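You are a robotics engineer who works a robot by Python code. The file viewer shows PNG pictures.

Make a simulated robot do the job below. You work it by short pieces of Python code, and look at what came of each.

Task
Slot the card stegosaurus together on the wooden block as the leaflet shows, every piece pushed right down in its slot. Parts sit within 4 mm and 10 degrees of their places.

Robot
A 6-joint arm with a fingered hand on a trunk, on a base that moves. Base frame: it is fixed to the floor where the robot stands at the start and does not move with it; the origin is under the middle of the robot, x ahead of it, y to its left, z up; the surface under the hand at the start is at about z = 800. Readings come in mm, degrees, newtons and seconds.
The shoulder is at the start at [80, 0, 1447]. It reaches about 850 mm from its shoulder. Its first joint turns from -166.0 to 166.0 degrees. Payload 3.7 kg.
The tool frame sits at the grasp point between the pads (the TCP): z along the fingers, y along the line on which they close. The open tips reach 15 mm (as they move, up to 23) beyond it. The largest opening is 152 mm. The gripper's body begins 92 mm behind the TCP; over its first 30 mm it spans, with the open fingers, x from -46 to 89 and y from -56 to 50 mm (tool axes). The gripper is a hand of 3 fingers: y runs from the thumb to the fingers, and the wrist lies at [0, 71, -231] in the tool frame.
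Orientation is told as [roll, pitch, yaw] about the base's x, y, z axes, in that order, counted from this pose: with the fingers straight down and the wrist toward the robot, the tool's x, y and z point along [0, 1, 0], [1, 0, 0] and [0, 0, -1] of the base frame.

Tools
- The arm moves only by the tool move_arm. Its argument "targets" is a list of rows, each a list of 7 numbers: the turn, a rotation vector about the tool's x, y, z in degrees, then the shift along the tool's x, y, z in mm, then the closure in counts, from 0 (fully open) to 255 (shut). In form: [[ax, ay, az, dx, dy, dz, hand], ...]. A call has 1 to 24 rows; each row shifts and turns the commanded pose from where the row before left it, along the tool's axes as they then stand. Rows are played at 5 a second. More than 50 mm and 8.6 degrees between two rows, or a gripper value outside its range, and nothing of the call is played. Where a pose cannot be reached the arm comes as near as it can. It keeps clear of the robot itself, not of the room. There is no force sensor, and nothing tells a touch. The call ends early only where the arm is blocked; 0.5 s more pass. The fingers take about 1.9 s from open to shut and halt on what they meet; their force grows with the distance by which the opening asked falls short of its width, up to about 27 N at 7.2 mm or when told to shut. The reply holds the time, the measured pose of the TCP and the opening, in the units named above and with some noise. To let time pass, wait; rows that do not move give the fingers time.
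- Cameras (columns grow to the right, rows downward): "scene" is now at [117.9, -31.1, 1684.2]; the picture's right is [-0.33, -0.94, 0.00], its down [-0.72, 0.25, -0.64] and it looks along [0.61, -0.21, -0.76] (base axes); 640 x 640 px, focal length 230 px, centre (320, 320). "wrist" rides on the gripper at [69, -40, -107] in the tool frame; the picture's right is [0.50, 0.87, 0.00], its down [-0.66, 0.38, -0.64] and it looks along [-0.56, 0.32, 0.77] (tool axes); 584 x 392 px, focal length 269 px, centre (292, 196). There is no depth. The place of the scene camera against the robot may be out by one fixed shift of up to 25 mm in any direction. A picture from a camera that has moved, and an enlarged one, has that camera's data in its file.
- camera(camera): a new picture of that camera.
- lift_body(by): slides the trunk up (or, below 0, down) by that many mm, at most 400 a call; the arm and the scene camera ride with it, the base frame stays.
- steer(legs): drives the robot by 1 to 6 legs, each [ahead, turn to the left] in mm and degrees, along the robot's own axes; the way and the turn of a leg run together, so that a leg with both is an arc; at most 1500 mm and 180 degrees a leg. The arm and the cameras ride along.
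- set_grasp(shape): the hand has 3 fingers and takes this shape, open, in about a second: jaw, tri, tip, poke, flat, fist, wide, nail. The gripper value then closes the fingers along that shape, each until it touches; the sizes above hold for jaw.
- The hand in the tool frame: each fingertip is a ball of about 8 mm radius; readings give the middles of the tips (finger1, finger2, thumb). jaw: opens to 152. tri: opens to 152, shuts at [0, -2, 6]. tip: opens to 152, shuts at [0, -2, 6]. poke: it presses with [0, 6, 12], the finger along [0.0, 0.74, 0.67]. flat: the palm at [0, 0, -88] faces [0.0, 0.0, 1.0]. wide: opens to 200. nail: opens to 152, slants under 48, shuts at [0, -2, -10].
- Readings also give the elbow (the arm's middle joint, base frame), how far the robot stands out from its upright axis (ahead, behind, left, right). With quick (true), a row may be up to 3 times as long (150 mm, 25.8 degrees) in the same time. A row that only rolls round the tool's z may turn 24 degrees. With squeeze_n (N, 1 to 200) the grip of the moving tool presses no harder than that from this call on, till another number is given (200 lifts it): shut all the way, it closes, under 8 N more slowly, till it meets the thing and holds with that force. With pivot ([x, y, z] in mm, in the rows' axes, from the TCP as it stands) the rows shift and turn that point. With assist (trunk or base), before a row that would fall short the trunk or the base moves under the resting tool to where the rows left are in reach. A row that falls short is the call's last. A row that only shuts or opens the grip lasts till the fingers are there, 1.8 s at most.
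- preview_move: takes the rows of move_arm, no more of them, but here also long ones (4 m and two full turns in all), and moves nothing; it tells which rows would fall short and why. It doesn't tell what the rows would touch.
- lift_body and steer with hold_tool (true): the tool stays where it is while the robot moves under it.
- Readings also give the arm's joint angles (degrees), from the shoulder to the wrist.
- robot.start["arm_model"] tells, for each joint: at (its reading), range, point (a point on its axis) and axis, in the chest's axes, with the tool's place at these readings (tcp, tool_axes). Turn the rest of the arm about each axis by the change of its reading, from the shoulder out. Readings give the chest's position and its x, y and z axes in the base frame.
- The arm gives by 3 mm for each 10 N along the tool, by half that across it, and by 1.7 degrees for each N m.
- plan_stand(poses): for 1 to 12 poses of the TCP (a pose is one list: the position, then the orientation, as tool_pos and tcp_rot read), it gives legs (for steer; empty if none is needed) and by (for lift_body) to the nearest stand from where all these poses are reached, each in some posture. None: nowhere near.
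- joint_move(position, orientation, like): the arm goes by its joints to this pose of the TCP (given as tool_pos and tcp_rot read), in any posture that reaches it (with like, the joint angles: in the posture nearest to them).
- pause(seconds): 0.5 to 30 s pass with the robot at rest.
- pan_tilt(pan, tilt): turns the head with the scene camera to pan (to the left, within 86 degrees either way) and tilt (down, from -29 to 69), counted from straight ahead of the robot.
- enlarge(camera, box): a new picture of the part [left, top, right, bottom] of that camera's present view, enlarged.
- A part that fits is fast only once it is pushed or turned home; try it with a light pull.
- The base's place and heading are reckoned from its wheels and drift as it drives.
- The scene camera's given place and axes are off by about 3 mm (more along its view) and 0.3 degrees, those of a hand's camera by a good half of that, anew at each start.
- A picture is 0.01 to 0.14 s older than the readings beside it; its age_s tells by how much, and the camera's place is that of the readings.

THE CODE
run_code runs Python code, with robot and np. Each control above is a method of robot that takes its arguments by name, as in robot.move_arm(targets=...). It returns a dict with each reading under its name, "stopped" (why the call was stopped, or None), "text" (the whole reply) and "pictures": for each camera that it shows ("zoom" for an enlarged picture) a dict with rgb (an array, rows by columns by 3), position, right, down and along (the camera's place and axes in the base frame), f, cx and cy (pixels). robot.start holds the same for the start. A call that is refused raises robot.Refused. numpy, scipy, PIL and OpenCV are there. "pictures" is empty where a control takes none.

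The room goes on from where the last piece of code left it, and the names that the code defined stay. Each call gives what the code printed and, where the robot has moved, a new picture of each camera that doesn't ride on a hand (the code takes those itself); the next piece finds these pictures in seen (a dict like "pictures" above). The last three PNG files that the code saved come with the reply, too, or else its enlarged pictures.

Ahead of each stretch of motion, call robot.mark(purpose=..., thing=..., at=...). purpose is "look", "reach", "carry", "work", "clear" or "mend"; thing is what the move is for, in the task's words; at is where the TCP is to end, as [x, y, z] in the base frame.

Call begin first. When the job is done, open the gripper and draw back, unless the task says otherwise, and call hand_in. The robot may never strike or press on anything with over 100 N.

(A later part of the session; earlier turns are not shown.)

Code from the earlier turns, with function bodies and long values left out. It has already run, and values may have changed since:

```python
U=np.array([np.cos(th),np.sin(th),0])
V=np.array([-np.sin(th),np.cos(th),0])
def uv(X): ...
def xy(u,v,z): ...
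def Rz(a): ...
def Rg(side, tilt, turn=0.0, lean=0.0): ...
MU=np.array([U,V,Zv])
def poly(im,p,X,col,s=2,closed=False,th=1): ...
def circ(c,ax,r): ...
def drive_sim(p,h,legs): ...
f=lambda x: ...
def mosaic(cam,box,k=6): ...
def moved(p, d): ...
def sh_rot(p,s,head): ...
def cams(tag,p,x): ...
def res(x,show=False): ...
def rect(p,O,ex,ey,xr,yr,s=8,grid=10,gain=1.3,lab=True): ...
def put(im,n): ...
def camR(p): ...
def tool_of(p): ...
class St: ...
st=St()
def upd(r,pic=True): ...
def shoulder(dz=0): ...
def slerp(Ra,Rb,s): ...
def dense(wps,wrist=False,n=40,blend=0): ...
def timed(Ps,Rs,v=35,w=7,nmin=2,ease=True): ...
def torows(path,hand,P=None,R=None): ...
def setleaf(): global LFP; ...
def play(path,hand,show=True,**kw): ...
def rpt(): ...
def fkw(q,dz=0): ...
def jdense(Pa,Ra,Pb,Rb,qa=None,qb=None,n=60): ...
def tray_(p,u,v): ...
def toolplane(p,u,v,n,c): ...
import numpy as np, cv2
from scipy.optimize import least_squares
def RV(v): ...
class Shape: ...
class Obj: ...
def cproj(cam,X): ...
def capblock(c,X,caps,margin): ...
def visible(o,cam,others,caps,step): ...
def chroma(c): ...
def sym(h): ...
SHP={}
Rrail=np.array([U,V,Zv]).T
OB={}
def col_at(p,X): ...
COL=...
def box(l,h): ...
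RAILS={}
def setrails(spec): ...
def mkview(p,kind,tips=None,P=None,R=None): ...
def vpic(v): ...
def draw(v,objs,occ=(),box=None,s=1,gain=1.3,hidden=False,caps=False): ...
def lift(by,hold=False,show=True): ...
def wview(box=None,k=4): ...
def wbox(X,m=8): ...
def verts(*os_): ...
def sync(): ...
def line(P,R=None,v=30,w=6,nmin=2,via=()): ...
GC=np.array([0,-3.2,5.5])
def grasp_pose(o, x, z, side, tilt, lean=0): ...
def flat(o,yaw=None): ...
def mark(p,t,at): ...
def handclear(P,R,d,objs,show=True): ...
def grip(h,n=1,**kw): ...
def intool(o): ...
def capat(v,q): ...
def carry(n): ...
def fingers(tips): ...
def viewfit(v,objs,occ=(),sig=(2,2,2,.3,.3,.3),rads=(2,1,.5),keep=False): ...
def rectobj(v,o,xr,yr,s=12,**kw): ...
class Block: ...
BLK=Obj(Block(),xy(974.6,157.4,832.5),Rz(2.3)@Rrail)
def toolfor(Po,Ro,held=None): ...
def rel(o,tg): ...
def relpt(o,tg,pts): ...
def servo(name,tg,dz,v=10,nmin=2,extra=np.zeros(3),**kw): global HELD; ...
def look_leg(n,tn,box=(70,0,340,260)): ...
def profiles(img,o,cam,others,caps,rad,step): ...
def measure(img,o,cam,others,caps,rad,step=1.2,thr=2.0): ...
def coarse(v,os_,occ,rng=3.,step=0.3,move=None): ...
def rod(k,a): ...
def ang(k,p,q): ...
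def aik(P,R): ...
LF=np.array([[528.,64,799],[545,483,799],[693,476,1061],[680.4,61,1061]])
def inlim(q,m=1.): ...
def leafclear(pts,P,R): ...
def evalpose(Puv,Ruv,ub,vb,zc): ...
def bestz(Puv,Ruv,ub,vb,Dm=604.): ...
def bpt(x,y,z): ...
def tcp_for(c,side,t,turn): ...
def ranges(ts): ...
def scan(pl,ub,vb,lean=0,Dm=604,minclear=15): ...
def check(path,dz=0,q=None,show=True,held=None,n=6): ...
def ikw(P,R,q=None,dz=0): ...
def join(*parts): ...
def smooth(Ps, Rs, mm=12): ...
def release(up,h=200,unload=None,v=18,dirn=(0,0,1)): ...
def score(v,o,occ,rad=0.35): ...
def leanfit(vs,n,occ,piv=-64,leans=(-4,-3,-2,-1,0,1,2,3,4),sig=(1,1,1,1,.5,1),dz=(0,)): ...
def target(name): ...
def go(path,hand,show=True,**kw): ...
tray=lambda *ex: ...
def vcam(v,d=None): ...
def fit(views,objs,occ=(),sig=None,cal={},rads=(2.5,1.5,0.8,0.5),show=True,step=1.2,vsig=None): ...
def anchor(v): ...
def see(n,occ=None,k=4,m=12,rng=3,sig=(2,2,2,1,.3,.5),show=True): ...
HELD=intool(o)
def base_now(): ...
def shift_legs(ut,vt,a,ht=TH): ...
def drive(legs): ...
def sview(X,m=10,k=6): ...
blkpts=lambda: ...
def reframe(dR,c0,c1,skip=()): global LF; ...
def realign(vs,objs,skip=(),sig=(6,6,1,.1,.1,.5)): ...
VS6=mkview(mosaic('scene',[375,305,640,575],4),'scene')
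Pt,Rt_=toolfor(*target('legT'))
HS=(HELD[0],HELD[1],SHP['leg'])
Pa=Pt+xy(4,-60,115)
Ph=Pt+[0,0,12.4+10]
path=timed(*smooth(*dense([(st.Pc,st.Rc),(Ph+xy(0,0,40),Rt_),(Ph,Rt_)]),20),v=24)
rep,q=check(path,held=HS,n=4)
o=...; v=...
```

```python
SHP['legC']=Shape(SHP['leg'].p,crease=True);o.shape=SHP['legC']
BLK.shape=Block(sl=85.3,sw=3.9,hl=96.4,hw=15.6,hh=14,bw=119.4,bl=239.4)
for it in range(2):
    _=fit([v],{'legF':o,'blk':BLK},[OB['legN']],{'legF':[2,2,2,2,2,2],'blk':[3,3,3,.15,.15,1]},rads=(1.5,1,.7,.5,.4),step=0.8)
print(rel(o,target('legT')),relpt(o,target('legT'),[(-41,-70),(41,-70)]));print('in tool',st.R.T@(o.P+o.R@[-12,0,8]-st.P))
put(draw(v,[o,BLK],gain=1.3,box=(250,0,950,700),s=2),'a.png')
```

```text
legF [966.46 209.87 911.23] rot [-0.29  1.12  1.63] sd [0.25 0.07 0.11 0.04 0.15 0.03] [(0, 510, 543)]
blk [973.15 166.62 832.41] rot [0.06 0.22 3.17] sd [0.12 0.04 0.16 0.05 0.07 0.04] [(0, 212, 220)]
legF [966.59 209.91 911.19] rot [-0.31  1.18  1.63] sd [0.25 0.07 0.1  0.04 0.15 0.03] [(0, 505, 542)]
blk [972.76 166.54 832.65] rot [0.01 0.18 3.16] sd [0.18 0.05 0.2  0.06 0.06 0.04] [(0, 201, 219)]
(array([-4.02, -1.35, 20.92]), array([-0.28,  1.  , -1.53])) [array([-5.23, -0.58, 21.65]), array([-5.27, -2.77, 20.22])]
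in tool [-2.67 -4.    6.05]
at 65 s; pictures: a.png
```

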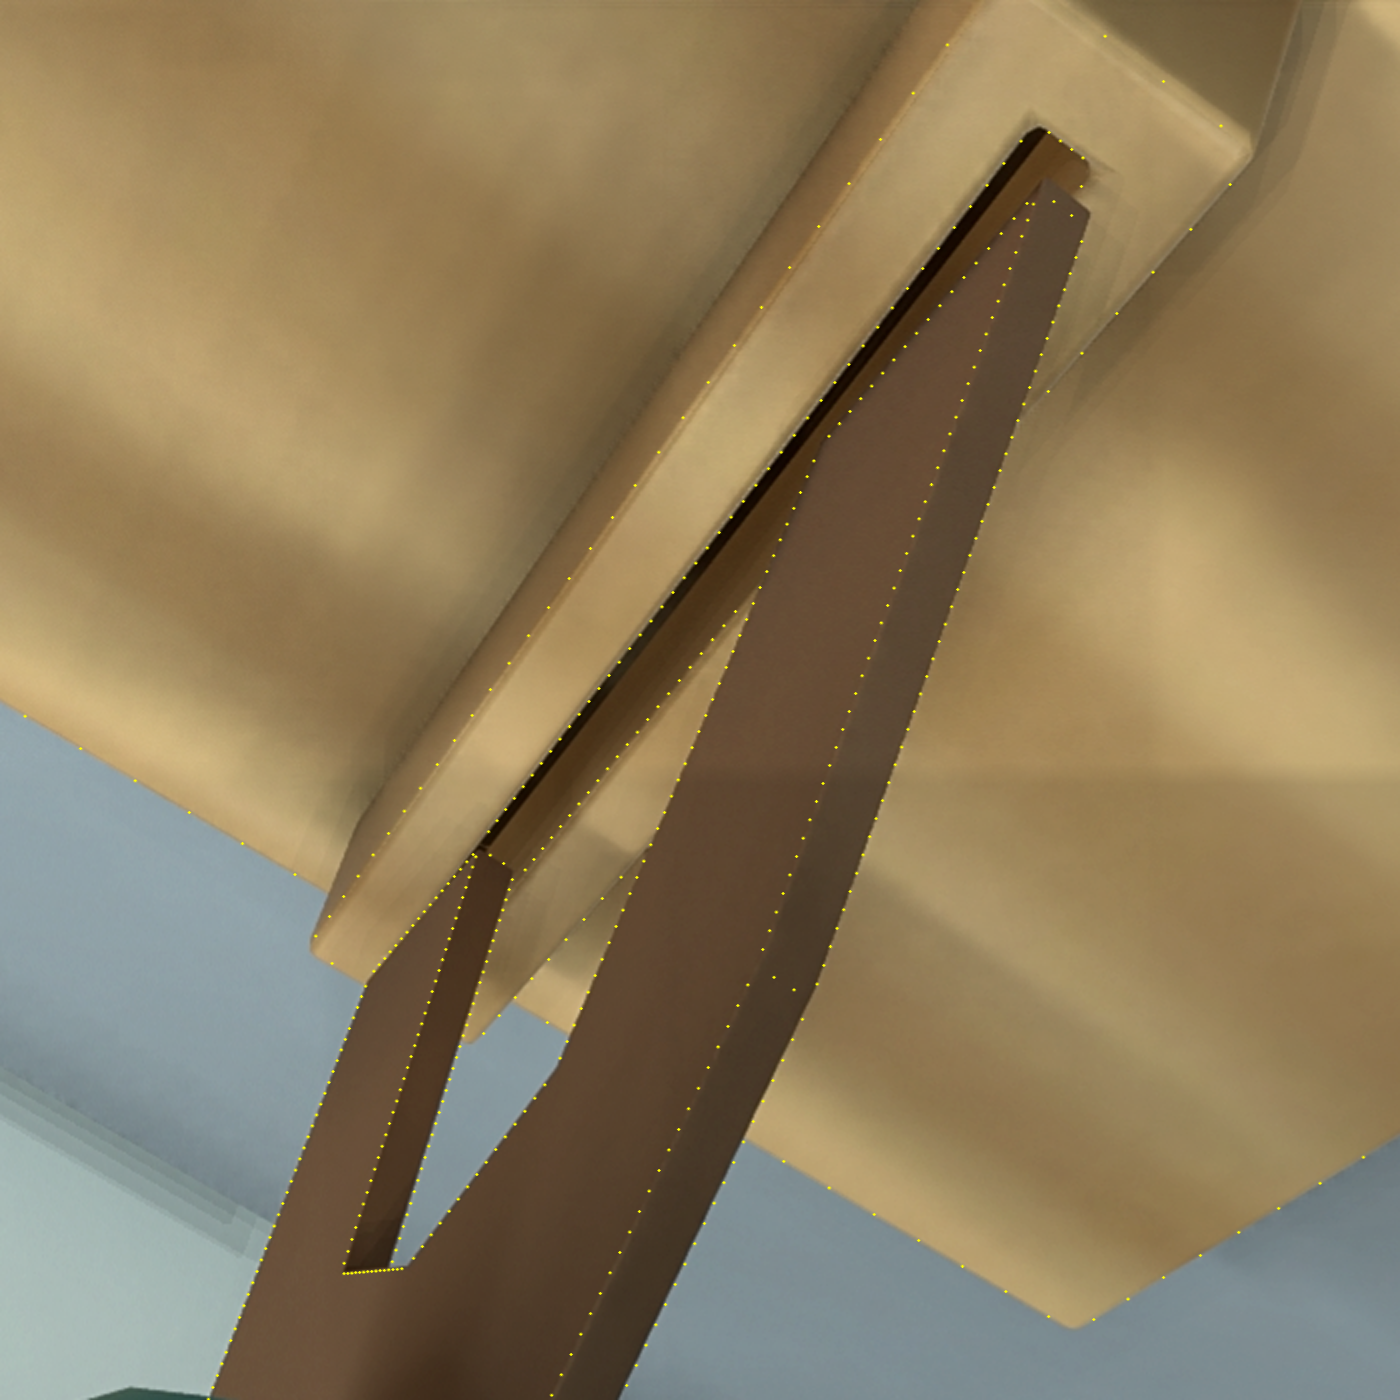

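```python
LEG=sym([(0,-26),(15,-32),(22,-70),(42,-70),(40,-25),(28,8),(12,18),(3.4,18),(1.8,14),(1.8,0)])
SHP['leg']=Shape(LEG);SHP['legC']=Shape(LEG,crease=True);SHP['legP']=Shape(LEG,ymin=-55);o.shape=SHP['legC'];OB['legN'].shape=SHP['legP']
def ptfit(v,o,pts,sig=(3,3,3,3,3,3)):
    P0,R0_=o.P.copy(),o.R.copy();cam=vcam(v)
    def f(x):
        R=R0_@RV(x[3:]);return np.r_[np.ravel([cproj(cam,P0+R0_@x[:3]+R@np.array(a,float))-q for a,q in pts]),x/np.array(sig)]
    s=least_squares(f,np.zeros(6));o.P=P0+R0_@s.x[:3];o.R=R0_@RV(s.x[3:]);return s.fun[:-6]
cq=lambda x,y:np.array([250+x/2,y/2])
pts=[((-42,-1.5,-70),cq(1045,180)),((-42,1.5,-70),cq(1090,213)),((22,-1.5,-70),cq(476,848)),((22,1.5,-70),cq(511,870)),((42,-1.5,-70),cq(366,985)),((-22,-1.5,-70),cq(822,445)),((-15,-1.5,-32),cq(559,1067)),((15,-1.5,-32),cq(344,1273)),((-40,1.5,-25),cq(819,985)),((-28,1.5,8),np.array([487,848])),((-3.4,-1.5,18),np.array([336,972]))]
print(ptfit(v,o,pts[:-1]));print(rel(o,target('legT')))
_=fit([v],{'legF':o},[OB['legN']],{'legF':[1,1,1,1,1,1]},rads=(.5,.4,.3),step=0.6)
print(rel(o,target('legT')),relpt(o,target('legT'),[(-41,-70),(41,-70)]));print('in tool',st.R.T@(o.P+o.R@[-12,0,8]-st.P))
put(draw(v,[o,BLK],gain=1.3,box=(250,0,950,1050),s=1.4),'a.png')
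```

```text
[-0.46 -1.07  1.19  1.36  0.89  0.94  1.66  1.32 -0.07 -1.16 -1.12 -0.48 -1.85 -0.55 -1.45 -0.79 -0.39  0.02  1.63  0.37]
(array([-4.64, -1.54, 21.09]), array([-0.18,  0.62, -1.45]))
legF [967.08 210.05 911.06] rot [-0.36  1.3   1.71] sd [0.2  0.06 0.08 0.04 0.13 0.03] [(0, 676, 729)]
(array([-3.52, -1.23, 20.8 ]), array([-0.33,  1.13, -1.45])) [array([-4.89, -0.58, 21.62]), array([-4.93, -2.66, 20.01])]
in tool [-3.03 -3.88  6.44]
at 65 s; pictures: a.png
```

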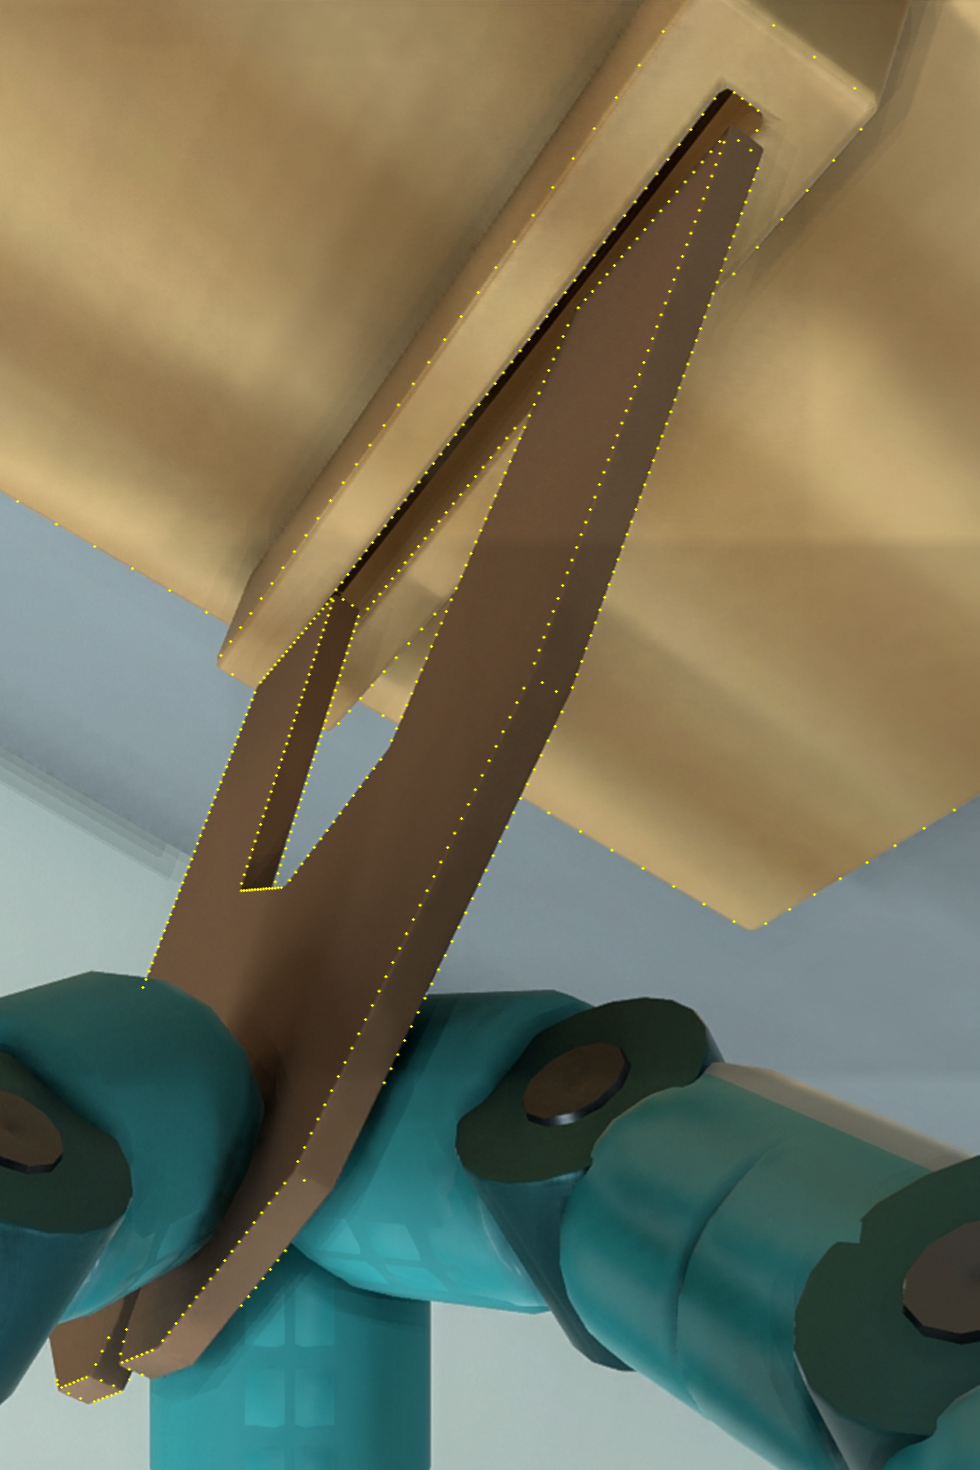

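```python
def blend(K):
    st.Pc=st.Pc+K*(st.P-st.Pc);st.Rc=slerp(st.Rc,st.R,K)
def servo(name,tg,dz,K=0.6,v=10,nmin=2,extra=np.zeros(3),rot=np.zeros(3),**kw):
    global HELD
    HELD=intool(OB[name]);blend(K);Pt,Rt=toolfor(tg[0]+tg[1]@extra,tg[1]@RV(rot))
    path=line(Pt+[0,0,dz],Rt,v=v,nmin=nmin);rep,_=check(path,show=False)
    assert rep[:,5].min()>8 and rep[:,4].max()==0
    r=play(path,st.hand,**kw);carry(name);return r
def look(name,ref,box,k=5,occ=(),sig=(1,1,1,1.5,1,1),rng=2.4,show=False,refsig=None):
    """hand picture: fixed reference objects give the hand's pose, then the held piece is fitted"""
    v=wview(box,k);o=OB[name] if name else None;allo=list(ref.values())+list(occ)+([o] if o else [])
    P0={k_:x.P.copy() for k_,x in ref.items()};d=coarse(v,list(ref.values()),allo,rng)
    for k_,x in ref.items(): x.P=P0[k_]
    v['e']=np.r_[-d,0,0,0]
    fit([v],ref,allo,refsig or {'*':[.01]*6},rads=(1.2,.8,.5,.4),vsig=[[1.5,1.5,1.5,.25,.25,.25]],show=show)
    anchor(v);v['caps']=[(st.P+st.R@a,st.P+st.R@b,r+0.7) for a,b,r in fingers(st.r['fingertips'])]+v['caps'][9:]
    if o:
        carry(name);coarse(v,[o],allo,1.2,0.2);fit([v],{name:o},allo,{'*':list(sig)},rads=(1,.6,.4,.3),step=0.7,show=show)
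    print('view err',uv(v['e'][:3]),uv(v['e'][3:]),'P-cmd',uv(st.P-st.Pc))
    return v
ptfit(v,o,pts[:-1]);o.P=o.P+o.R@[0.3,0.15,-0.1];o.R=o.R@RV([0,0.15,0])
mark('work','second leg piece, into its slot in the block',Pt)
servo('legF',target('legT'),12.4+2,K=0.6,v=4)
v=look('legF',{'blk':BLK},[200,0,480,230],occ=[OB['legN']])
print(rel(o,target('legT')),relpt(o,target('legT'),[(-41,-70),(41,-70)]));print('in tool',st.R.T@(o.P+o.R@[-12,0,8]-st.P))
put(draw(v,[o,BLK],gain=1.3,box=(250,0,950,700),s=1.8),'a.png')
```

```text
rows 2 maxD 595.9 viol 0.0 leaf 17 wall 125 elbowz 1088 jump 1
t 65.8 P [952.66 214.94 916.94] P-cmd [-0.14  0.37  1.11] rot-cmd [-0.08 -0.11  0.  ] w 3.4 tips [[6.0, 4.6, 5.8], [-6.2, 3.4, 6.4], [0.4, -12.3, 7.2]] q [-21.7, 45.1, 0.0, 36.2, -53.8, -70.7, -44.2] chest [ 245.07   82.92 1389.1 ]
view err [-1.37 -0.37 -1.1 ] [-0.03  0.01 -0.05] P-cmd [-1.47 -0.11 -0.02]
(array([-0.63,  0.13, 14.22]), array([-0.28,  0.3 , -0.05])) [array([-0.99, -0.17, 14.44]), array([-1.  , -0.25, 14.01])]
in tool [-3.08 -3.87  6.49]
at 66 s; pictures: scene, a.png
```

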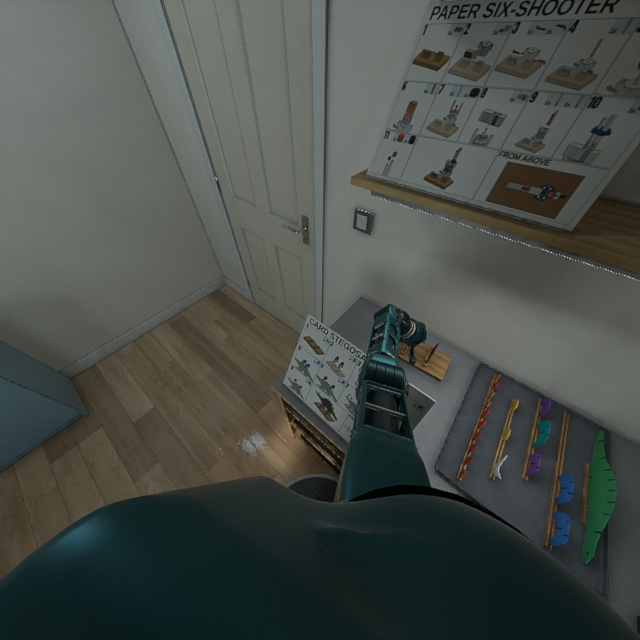

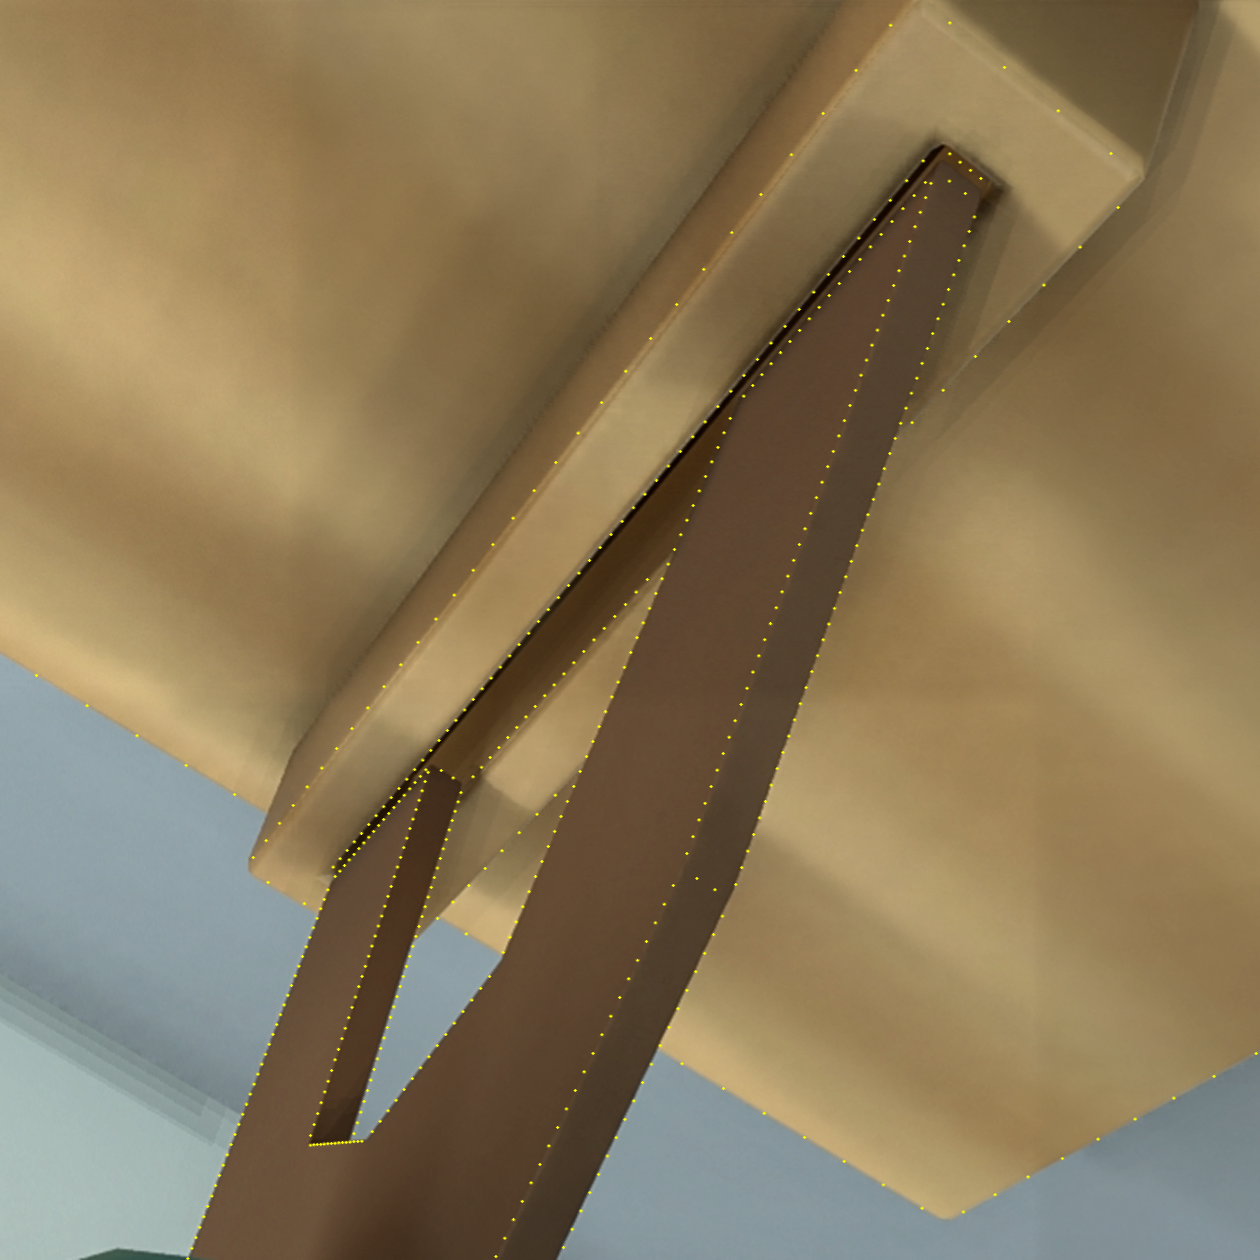

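```python
HELD=intool(o);blend(0.6);Pt,Rt=toolfor(target('legT')[0]+BLK.R@[0.5,-0.05,0],BLK.R)
path=[(Pt+[0,0,12.4+1.5],Rt),(Pt+[0,0,12.4+0.3],Rt),(Pt+[0,0,12.4-1.5],Rt),(Pt+[0,0,12.4-3.5],Rt)];check(path,show=False)
play(path,255);carry('legF')
v=look('legF',{'blk':BLK},[200,0,480,230],occ=[OB['legN']])
print(rel(o,target('legT')),relpt(o,target('legT'),[(-41,-70),(41,-70)]));print('in tool',st.R.T@(o.P+o.R@[-12,0,8]-st.P))
put(draw(v,[o,BLK],gain=1.3,box=(250,0,950,700),s=1.6),'a.png')
```

```text
rows 4 maxD 598.2 viol 0.0 leaf 15 wall 125 elbowz 1088 jump 1
t 66.9 P [954.73 213.69 911.26] P-cmd [ 2.37 -0.57  0.85] rot-cmd [-0.11  0.24 -0.03] w 3.4 tips [[6.0, 4.6, 5.8], [-6.2, 3.4, 6.4], [0.4, -12.3, 7.2]] q [-21.5, 46.8, 0.0, 31.5, -54.7, -68.7, -41.7] chest [ 245.03   83.11 1389.1 ]
view err [ 0.52  0.01 -0.56] [-0.04  0.19  0.04] P-cmd [ 2.71 -0.5  -0.14]
(array([ 3.21, -0.6 ,  8.48]), array([0.56, 0.89, 0.02])) [array([2.13, 0.07, 9.12]), array([2.12, 0.1 , 7.85])]
in tool [-3.2  -3.85  6.67]
at 67 s; pictures: scene, a.png
```

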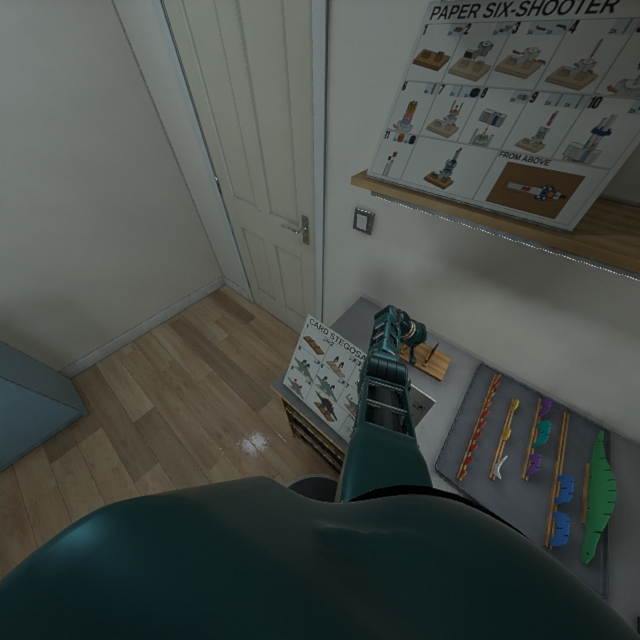

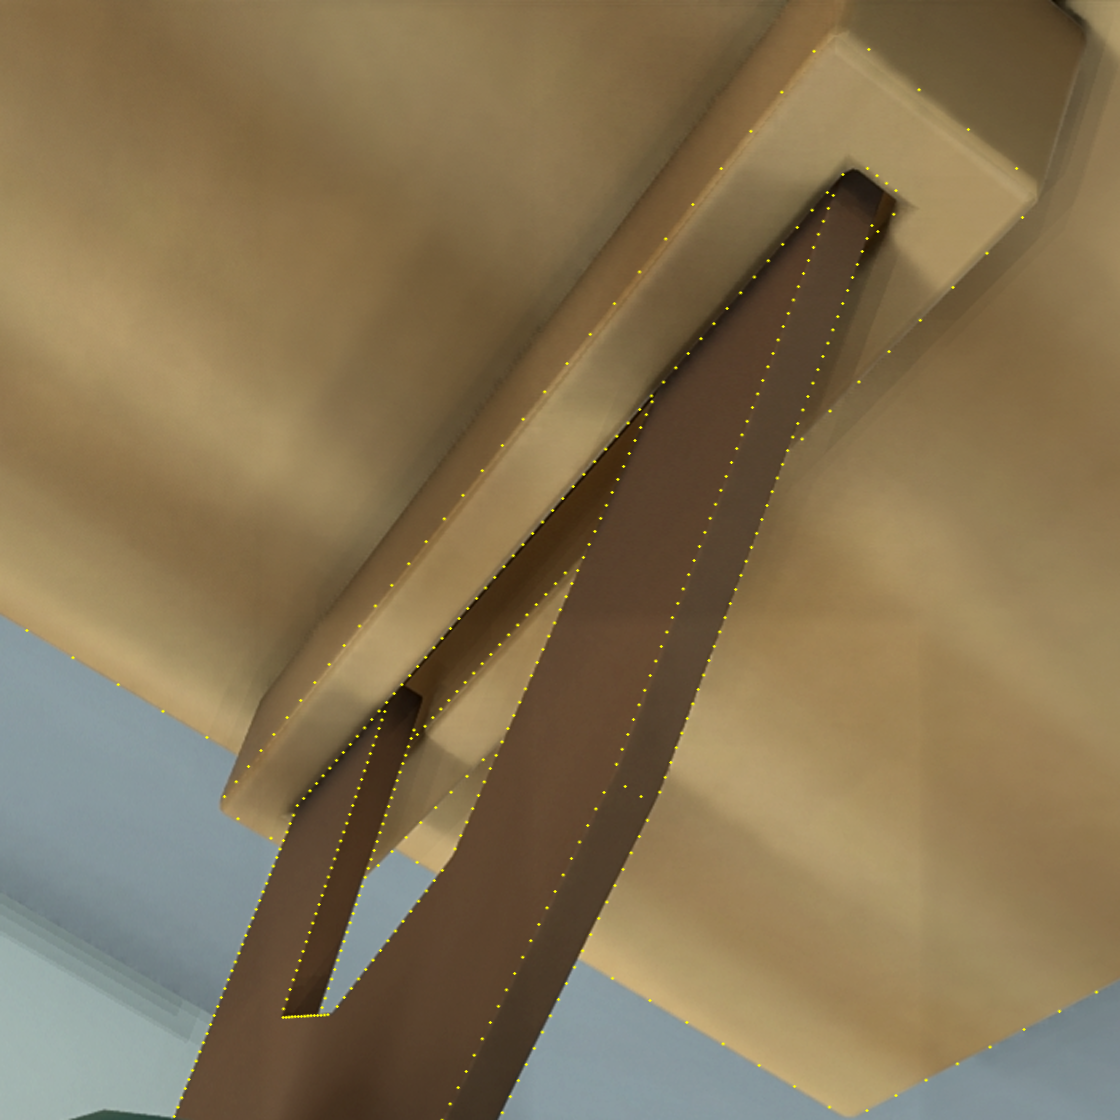

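```python
path=line(st.Pc+xy(-0.6,-1.2,-10.5),v=3.5);check(path,show=False)
play(path,255);carry('legF')
v=look('legF',{'blk':BLK},[200,0,480,230],occ=[OB['legN']])
print(rel(o,target('legT')),relpt(o,target('legT'),[(-41,-70),(41,-70)]));print('in tool',st.R.T@(o.P+o.R@[-12,0,8]-st.P))
put(np.zeros((8,8,3),np.uint8),'a.png')
```

```text
rows 6 maxD 602.6 viol 0.0 leaf 13 wall 126 elbowz 1092 jump 1
t 68.4 P [954.34 210.68 901.41] P-cmd [ 2.58 -2.38  1.51] rot-cmd [-0.21  0.21 -0.03] w 3.4 tips [[6.0, 4.6, 5.8], [-6.2, 3.4, 6.4], [0.4, -12.3, 7.2]] q [-21.3, 48.0, 0.0, 26.5, -56.0, -66.4, -38.5] chest [ 245.03   83.11 1389.1 ]
view err [ 0.   0.7 -0.7] [0.03 0.24 0.04] P-cmd [ 2.37 -1.59  0.34]
(array([ 4.81, -2.82, -2.11]), array([ 0.39, -0.48, -0.8 ])) [array([ 5.41, -1.77, -2.45]), array([ 5.4 , -2.92, -1.76])]
in tool [-4.63 -3.67  8.82]
at 68 s; pictures: scene, a.png
```

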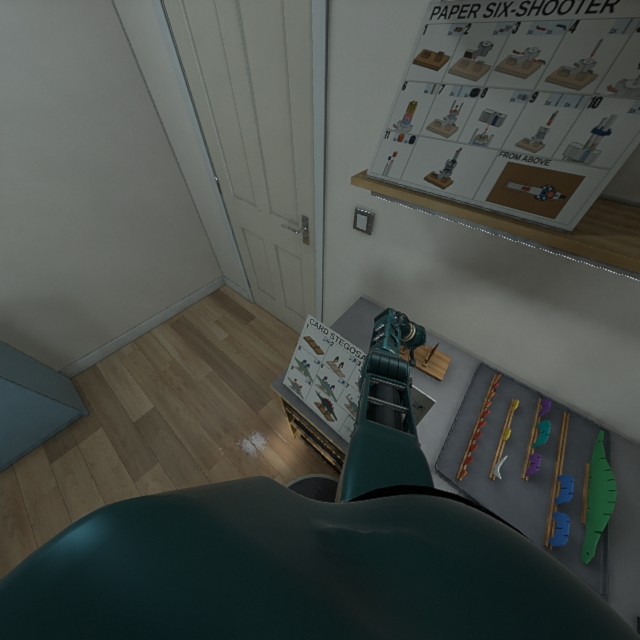

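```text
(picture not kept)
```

```python
o.shape=SHP['legP'];o.P,o.R=target('legT')
print(leanfit([v],'legF',[BLK],leans=(0,1,2,3),sig=(.5,.3,2,1,.3,.3),dz=(0,2)));print(rel(o,target('legT')));print('in tool',st.R.T@(o.P+o.R@[-12,0,8]-st.P))
put(draw(v,[o,BLK],gain=1.3,box=(250,0,950,1050),s=1.1),'a.png')
```

```text
[(4.88, 3, 2), (4.88, 3, 0), (4.72, 2, 0), (2.35, 2, 2)]
(array([ 0.51, -3.18, -0.96]), array([ 3.  , -0.04,  0.07]))
in tool [-2.   -4.53  5.27]
at 68 s; pictures: a.png
```

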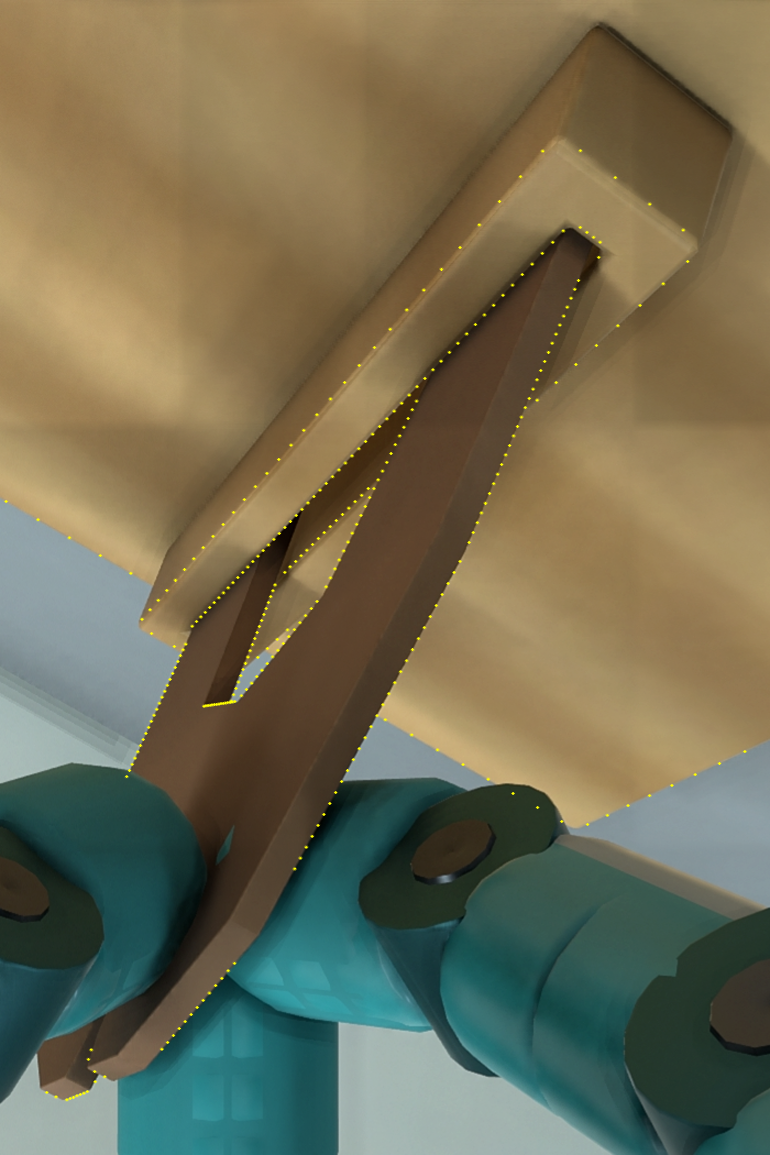

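```python
mark('clear','second leg piece',st.P+[0,0,45])
release(42,h=198,unload=1.0)
v=look(None,{'blk':BLK},[130,0,480,200],occ=[OB['legN'],o],k=4)
print(leanfit([v],'legF',[BLK],leans=(0,-1,-2,-3,-4,-5),sig=(.5,.3,2,1,.3,.3)));print(rel(o,target('legT')))
put(draw(v,[o,BLK],gain=1.3,s=0.9),'a.png')
```

```text
t 70.9 P [955.03 211.6  943.51] P-cmd [ 3.27 -1.46  0.6 ] rot-cmd [-0.22  0.36  0.04] w 35.0 tips [[21.9, 13.1, 5.7], [-21.8, 12.8, 5.7], [-0.4, -26.4, 6.4]] q [-21.4, 43.5, 0.0, 45.3, -51.9, -75.0, -50.7] chest [ 245.13   83.13 1389.1 ]
view err [-0.32  1.06 -1.16] [0.06 0.13 0.04] P-cmd [ 2.81 -0.27 -0.77]
[(5.13, 0, 0), (2.11, -1, 0), (1.46, -2, 0), (1.02, -3, 0)]
(array([ 1.02, -3.65, -1.6 ]), array([ 3.51, -0.08,  0.11]))
at 71 s; pictures: scene, a.png
```

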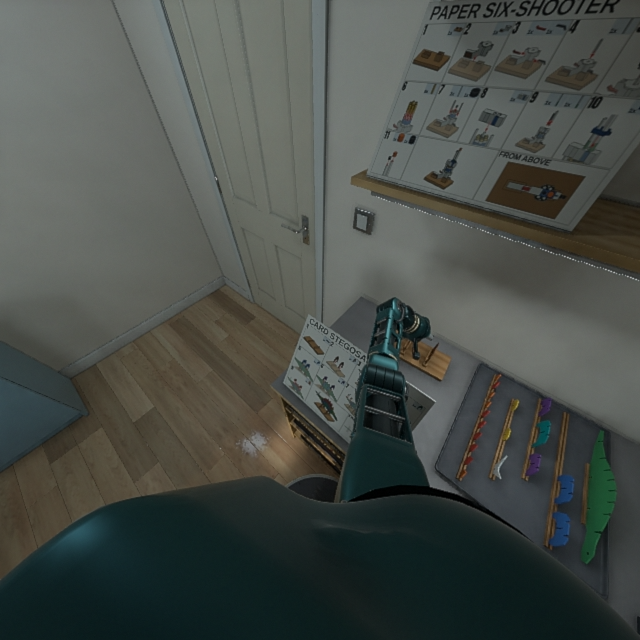

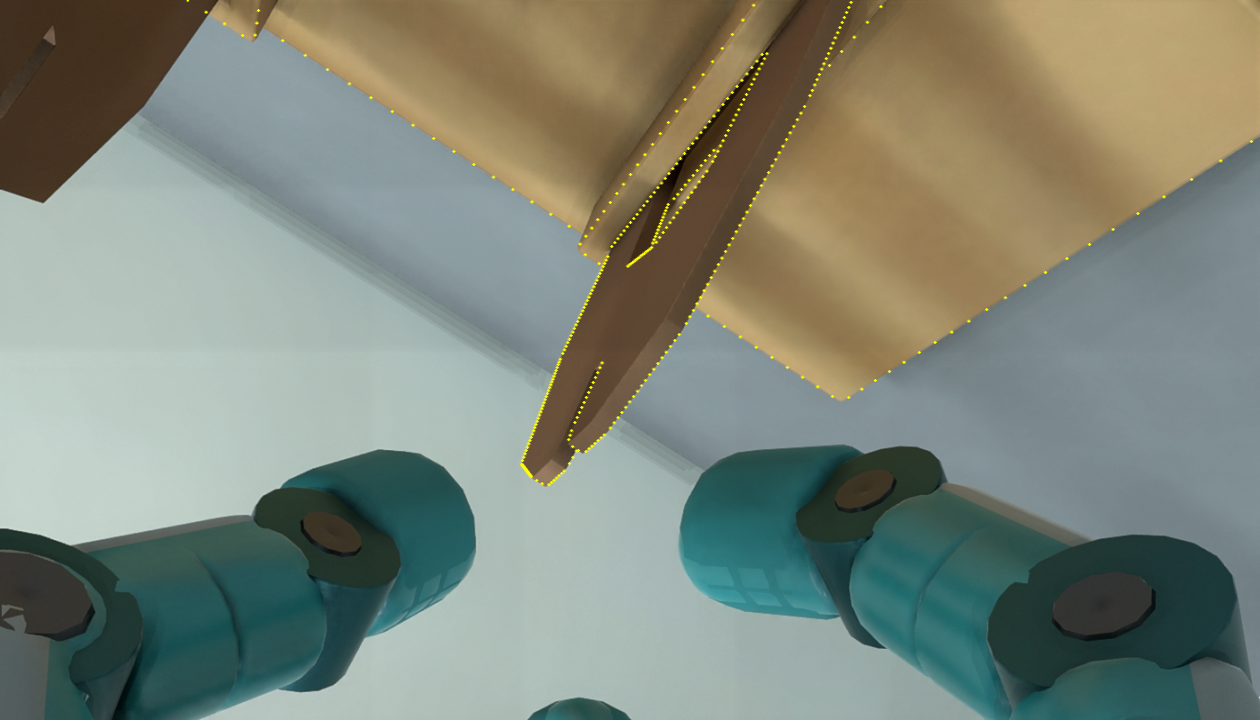

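```python
print(uv(BLK.P),LF)
BC=uv(BLK.P)[:2];BY=2.9
for vb in (-35,-20,-5):
  for t in (10,14,18,22,26):
    R=MU@Rg(1,t,90+BY,0);P=bpt(0,-15-4,889.6+57)-R@GC;z=bestz(P,R,241,vb,602)
    if z is None: continue
    out=[]
    for zc in (z,z-40,z-80):
        e=evalpose(P,R,241,vb,zc);e2=evalpose(P+[0,0,45],R,241,vb,zc);out.append((round(zc),round(e[1]),round(e2[1]),round(e[0][0][6]),round(e2[0][0][6])))
    Pp,Rp=tcp_for((838,-400,878),1,t,0);zp=bestz(Pp,Rp,241,vb,602)
    print(vb,t,out,'pick trunk',zp and round(zp))
```

```text
[972.76 166.54 832.65] [[ 524.94   70.26  799.  ]
 [ 542.18  489.25  799.  ]
 [ 690.17  482.17 1061.  ]
 [ 677.34   67.17 1061.  ]]
-35 10 [(1255, 41, 51, -166, -166), (1215, 13, 32, -166, -166), (1175, -6, 20, -166, -166)] pick trunk 1336
-35 14 [(1270, 49, 55, -167, -167), (1230, 19, 33, -167, -166), (1190, -1, 19, -166, -166)] pick trunk 1364
-35 18 [(1279, 54, 57, -169, -167), (1239, 24, 35, -167, -166), (1199, 5, 19, -166, -166)] pick trunk 1386
-35 22 [(1283, 56, 59, -171, -168), (1243, 28, 36, -168, -166), (1203, 11, 21, -167, -165)] pick trunk 1403
-35 26 [(1283, 58, 59, -173, -169), (1243, 31, 38, -169, -167), (1203, 18, 24, -167, -165)] pick trunk 1417
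-20 10 [(1277, 49, 55, -168, -168), (1237, 17, 32, -168, -167), (1197, -6, 16, -167, -167)] pick trunk 1316
-20 14 [(1287, 54, 57, -169, -168), (1247, 20, 33, -168, -168), (1207, -2, 15, -168, -167)] pick trunk 1346
-20 18 [(1292, 56, 58, -171, -169), (1252, 23, 34, -169, -168), (1212, 2, 16, -168, -167)] pick trunk 1370
-20 22 [(1293, 57, 58, -173, -170), (1253, 26, 34, -170, -168), (1213, 7, 17, -168, -167)] pick trunk 1388
-20 26 [(1291, 57, 58, -175, -171), (1251, 28, 35, -171, -168), (1211, 13, 20, -168, -167)] pick trunk 1403
-5 10 [(1294, 56, 59, -170, -169), (1254, 20, 33, -169, -169), (1214, -6, 15, -169, -169)] pick trunk 1291
-5 14 [(1300, 58, 59, -171, -170), (1260, 22, 33, -170, -169), (1220, -3, 13, -169, -168)] pick trunk 1326
-5 18 [(1302, 59, 59, -173, -171), (1262, 23, 33, -171, -169), (1222, -1, 13, -169, -168)] pick trunk 1352
-5 22 [(1301, 58, 58, -175, -171), (1261, 24, 32, -172, -170), (1221, 3, 14, -170, -168)] pick trunk 1372
-5 26 [(1297, 56, 56, -177, -172), (1257, 25, 32, -173, -170), (1217, 8, 15, -170, -168)] pick trunk 1387
at 71 s; pictures: none, as the robot has not moved
```

```python
sync();RB14=Rg(1,14)
Pe=xy(843,-297,1062)
path=timed(*smooth(*join(dense([(st.Pc,st.Rc),(xy(955,190,1010),st.Rc)]),dense([(xy(955,190,1010),st.Rc),(xy(940,-20,1050),Rg(1,26)),(Pe,RB14)])),30),v=42);rep,q=check(path)
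if rep[:,5].min()>15 and rep[:,4].max()==0:
    mark('reach','body piece',xy(835,-398,883));go(path,np.linspace(198,175,len(path)))
    legs=shift_legs(239,-18,-30);print(legs)
    drive(legs)
```

```text
u v z  D viol leaf wall elbowz | joints
   [955, 208, 955, 578, 0, 30, 123, 1078, -21, 43, 49, -51, -77, -54]
   [954, 174, 1012, 547, 0, 49, 124, 1072, -17, 41, 66, -48, -85, -68]
   [948, 94, 1028, 531, 0, 52, 127, 1071, -9, 41, 72, -44, -87, -80]
   [942, 14, 1044, 528, 0, 58, 100, 1082, 0, 43, 73, -40, -88, -89]
   [924, -65, 1052, 527, 0, 66, 88, 1089, 9, 44, 74, -36, -88, -99]
   [897, -142, 1055, 528, 0, 90, 89, 1095, 18, 46, 73, -32, -87, -108]
   [870, -219, 1059, 541, 0, 128, 92, 1110, 26, 49, 68, -29, -84, -115]
   [847, -284, 1061, 561, 0, 169, 96, 1134, 33, 54, 59, -26, -79, -120]
   [843, -297, 1062, 566, 0, 177, 96, 1140, 34, 55, 56, -26, -78, -121]
  rows 16 maxD 578.2 viol 0.0 leaf 30 wall 88 elbowz 1070 jump 8
t 74.6 P [ 840.5  -299.08 1061.06] P-cmd [-2.5  -2.08 -0.94] rot-cmd [-0.03 -0.84  0.19] w 46.8 tips [[28.0, 16.0, 5.9], [-27.1, 15.9, 6.0], [-0.5, -31.5, 6.7]] q [34.5, 54.4, 0.0, 57.7, -25.4, -78.0, -121.6] chest [ 244.97   82.9  1389.1 ]
[[-100.8, 29.9], [-100.8, -30.0], [97.6, -30.0], [97.6, 30.0]]
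base [245.1 -11.3   0. ] 1.200000000000001
t 81.3 P [ 845.96 -384.19 1062.25] P-cmd [0. 0. 0.] rot-cmd [0. 0. 0.] w 46.9 tips [[28.0, 16.0, 5.9], [-28.4, 16.1, 6.1], [-0.5, -31.5, 6.7]] q [34.2, 54.4, 0.0, 57.5, -25.9, -78.2, -121.2] chest [ 243.79  -13.32 1389.2 ]
at 81 s; pictures: scene
```

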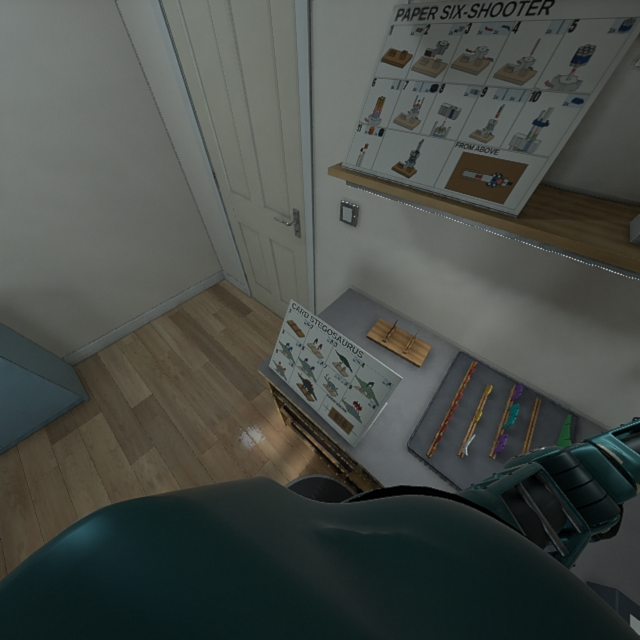

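```python
BLK.P=xy(969.59,163.81,832.2);BLK.R=Rz(2.52)@Rrail
def setrel(n,tg,d,a): OB[n].P=tg[0]+tg[1]@np.array(d,float);OB[n].R=tg[1]@RV(a)
setrel('legN',target('legH'),[0.2,-2.4,0],[2.07,0,0]);setrel('legF',target('legT'),[0.4,-3.65,0],[3.4,0,0])
lift(-112)
v=wview([100,0,584,330],3);VT=v
ref={k:OB[k] for k in ('body','teal','purN','purF')}
put(draw(v,ref.values(),tray(),gain=1.4,s=0.9),'a.png')
```

```text
t 83.3 P [ 844.71 -384.47  949.89] P-cmd [-1.24 -0.28 -0.35] rot-cmd [ 0.02 -0.02  0.03] w 46.9 tips [[28.0, 16.0, 5.9], [-28.4, 16.1, 6.1], [-0.5, -31.5, 6.7]] q [34.3, 54.4, 0.0, 57.6, -25.9, -78.2, -121.2] chest [ 241.5   -14.61 1277.8 ]
at 83 s; pictures: scene, a.png
```

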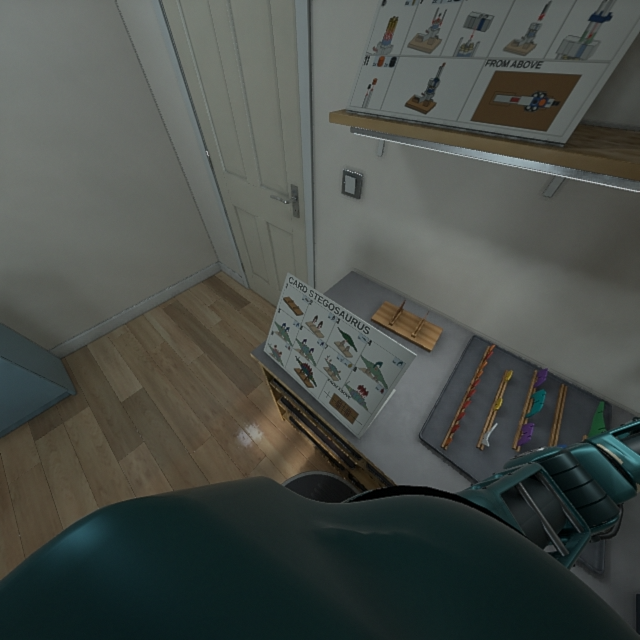

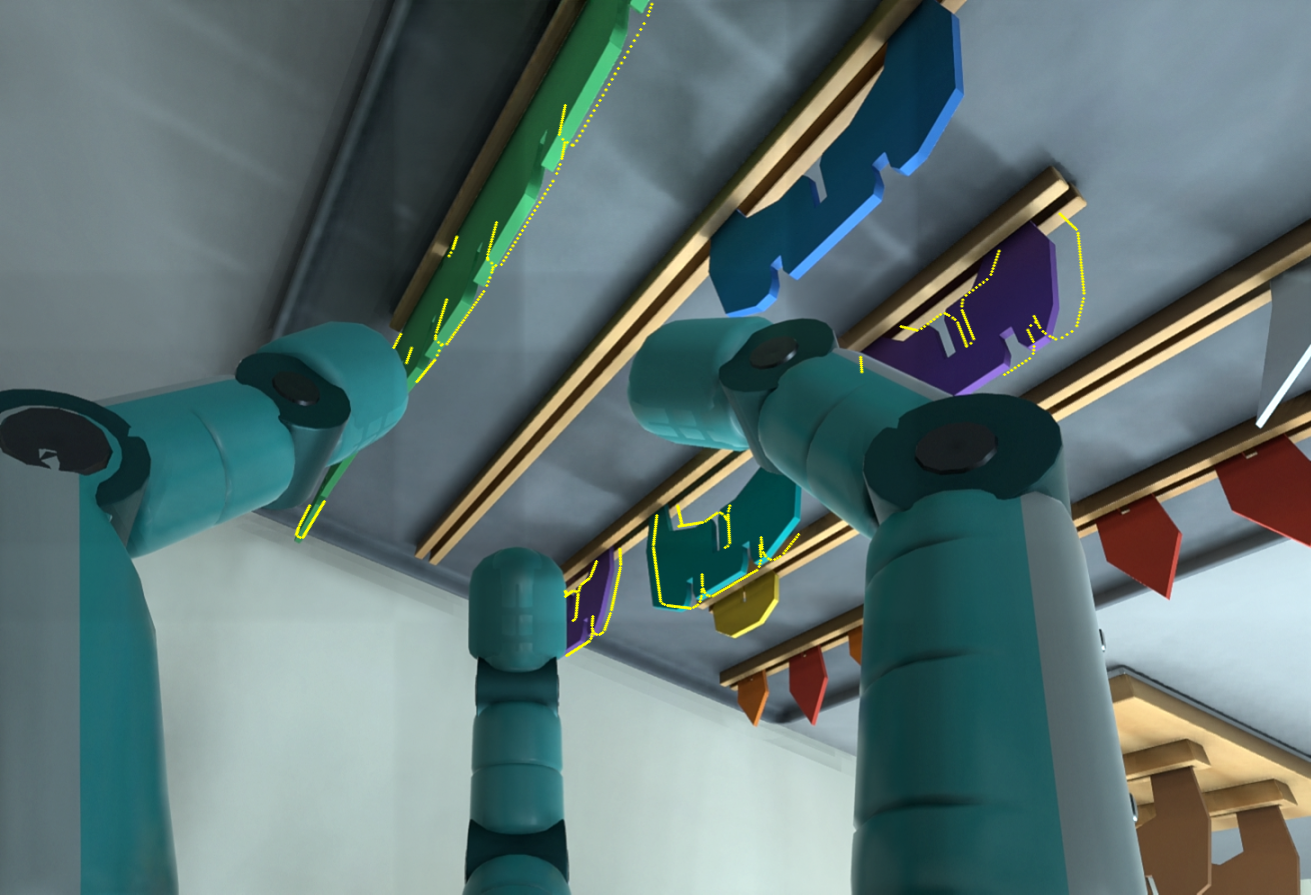

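```python
ref={k:OB[k] for k in ('body','teal','purN','purF','blueF')}
for k in ('teal','purN','purF','blueF','blueN'): OB[k].tol=0.14
P0={k:x.P.copy() for k,x in ref.items()};d=coarse(v,list(ref.values()),tray(),8,0.6)
for k,x in ref.items(): x.P=P0[k]
v['e']=np.r_[-d,0,0,0];print(uv(d))
_=fit([v],ref,tray(),{'*':[.1,.1,.1,.2,.02,.05]},rads=(4,3,2,1,.6,.5),vsig=[[6,6,1,.15,.15,.8]])
e=v.pop('e');c=vcam(v)[0];dR=RV([0,0,-e[5]]);Pr=OB['teal'].P.copy();P1=RV(e[3:]).T@(Pr-c-e[:3])+c;P1[2]=Pr[2]
print(uv(P1-Pr),-e[5]);reframe(dR,Pr,P1)
# small pieces, from the first stand's frame
F1=lambda u,v_,z:OB['teal'].P+OB['teal'].R@Rrail.T@Rz(0.36)@(xy(u,v_,z)-xy(925.47,-262.17,856.98))
COL.update(red=np.array([125,48,42.]),orange=np.array([150,88,35.]),yellow=np.array([135,125,35.]),spike=np.array([170,195,200.]))
Rt0=flat(OB['body']).R
for n,k,u in [('o1','orange',672),('r1','red',714),('r2','red',757),('r3','red',800),('r4','red',842.5),('r5','red',885.3),('o2','orange',928),('o3','orange',971),('r6','red',1014),('o4','orange',1056.5)]:
    OB[n]=Obj(SHP[k],F1(u,-115.2-(u-885)*0.004,813.8),Rt0,COL[k]);OB[n].tol=0.14
OB['yelN']=Obj(SHP['yellow'],F1(867.5,-187.8,820),Rt0,COL['yellow']);OB['yelF']=Obj(SHP['yellow'],F1(986.5,-188.3,820),Rt0,COL['yellow']);OB['spike']=Obj(SHP['spike'],F1(746.5,-187,816),Rt0,None)
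OB['spike'].col=COL['spike']
for k in ('yelN','yelF'): OB[k].tol=0.14
put(draw(v,list(OB.values())+[BLK],list(RAILS.values()),gain=1.4),'a.png');print(uv(BLK.P),uv(OB['body'].P))
```

```text
[ 5.68 -1.08  0.45]
body [ 849.68 -398.94  820.71] rot [-0.03 -0.09 -0.29] sd [0.09 0.08 0.1  0.1  0.02 0.03] [(0, 163, 221)]
teal [ 922.16 -256.11  856.93] rot [ 0.25 -0.05 -0.38] sd [0.09 0.08 0.08 0.14 0.02 0.05] [(0, 122, 141)]
purN [ 817.25 -255.66  840.63] rot [-0.14 -0.11 -0.29] sd [0.07 0.09 0.09 0.17 0.02 0.05] [(0, 103, 151)]
purF [1032.53 -256.72  841.1 ] rot [ 0.12  0.01 -0.13] sd [0.09 0.08 0.09 0.17 0.02 0.05] [(0, 84, 122)]
blueF [ 801.76 -328.6   848.78] rot [ 0.21 -0.   -0.28] sd [0.07 0.08 0.09 0.11 0.02 0.04] [(0, 203, 212)]
view 0 [-7.88  1.25  0.51] [-0.09 -0.23 -0.35]
[6.13 0.11 0.  ] 0.3513421189607391
[973.14 164.21 832.2 ] [ 856.69 -399.27  820.71]
at 83 s; pictures: a.png
```

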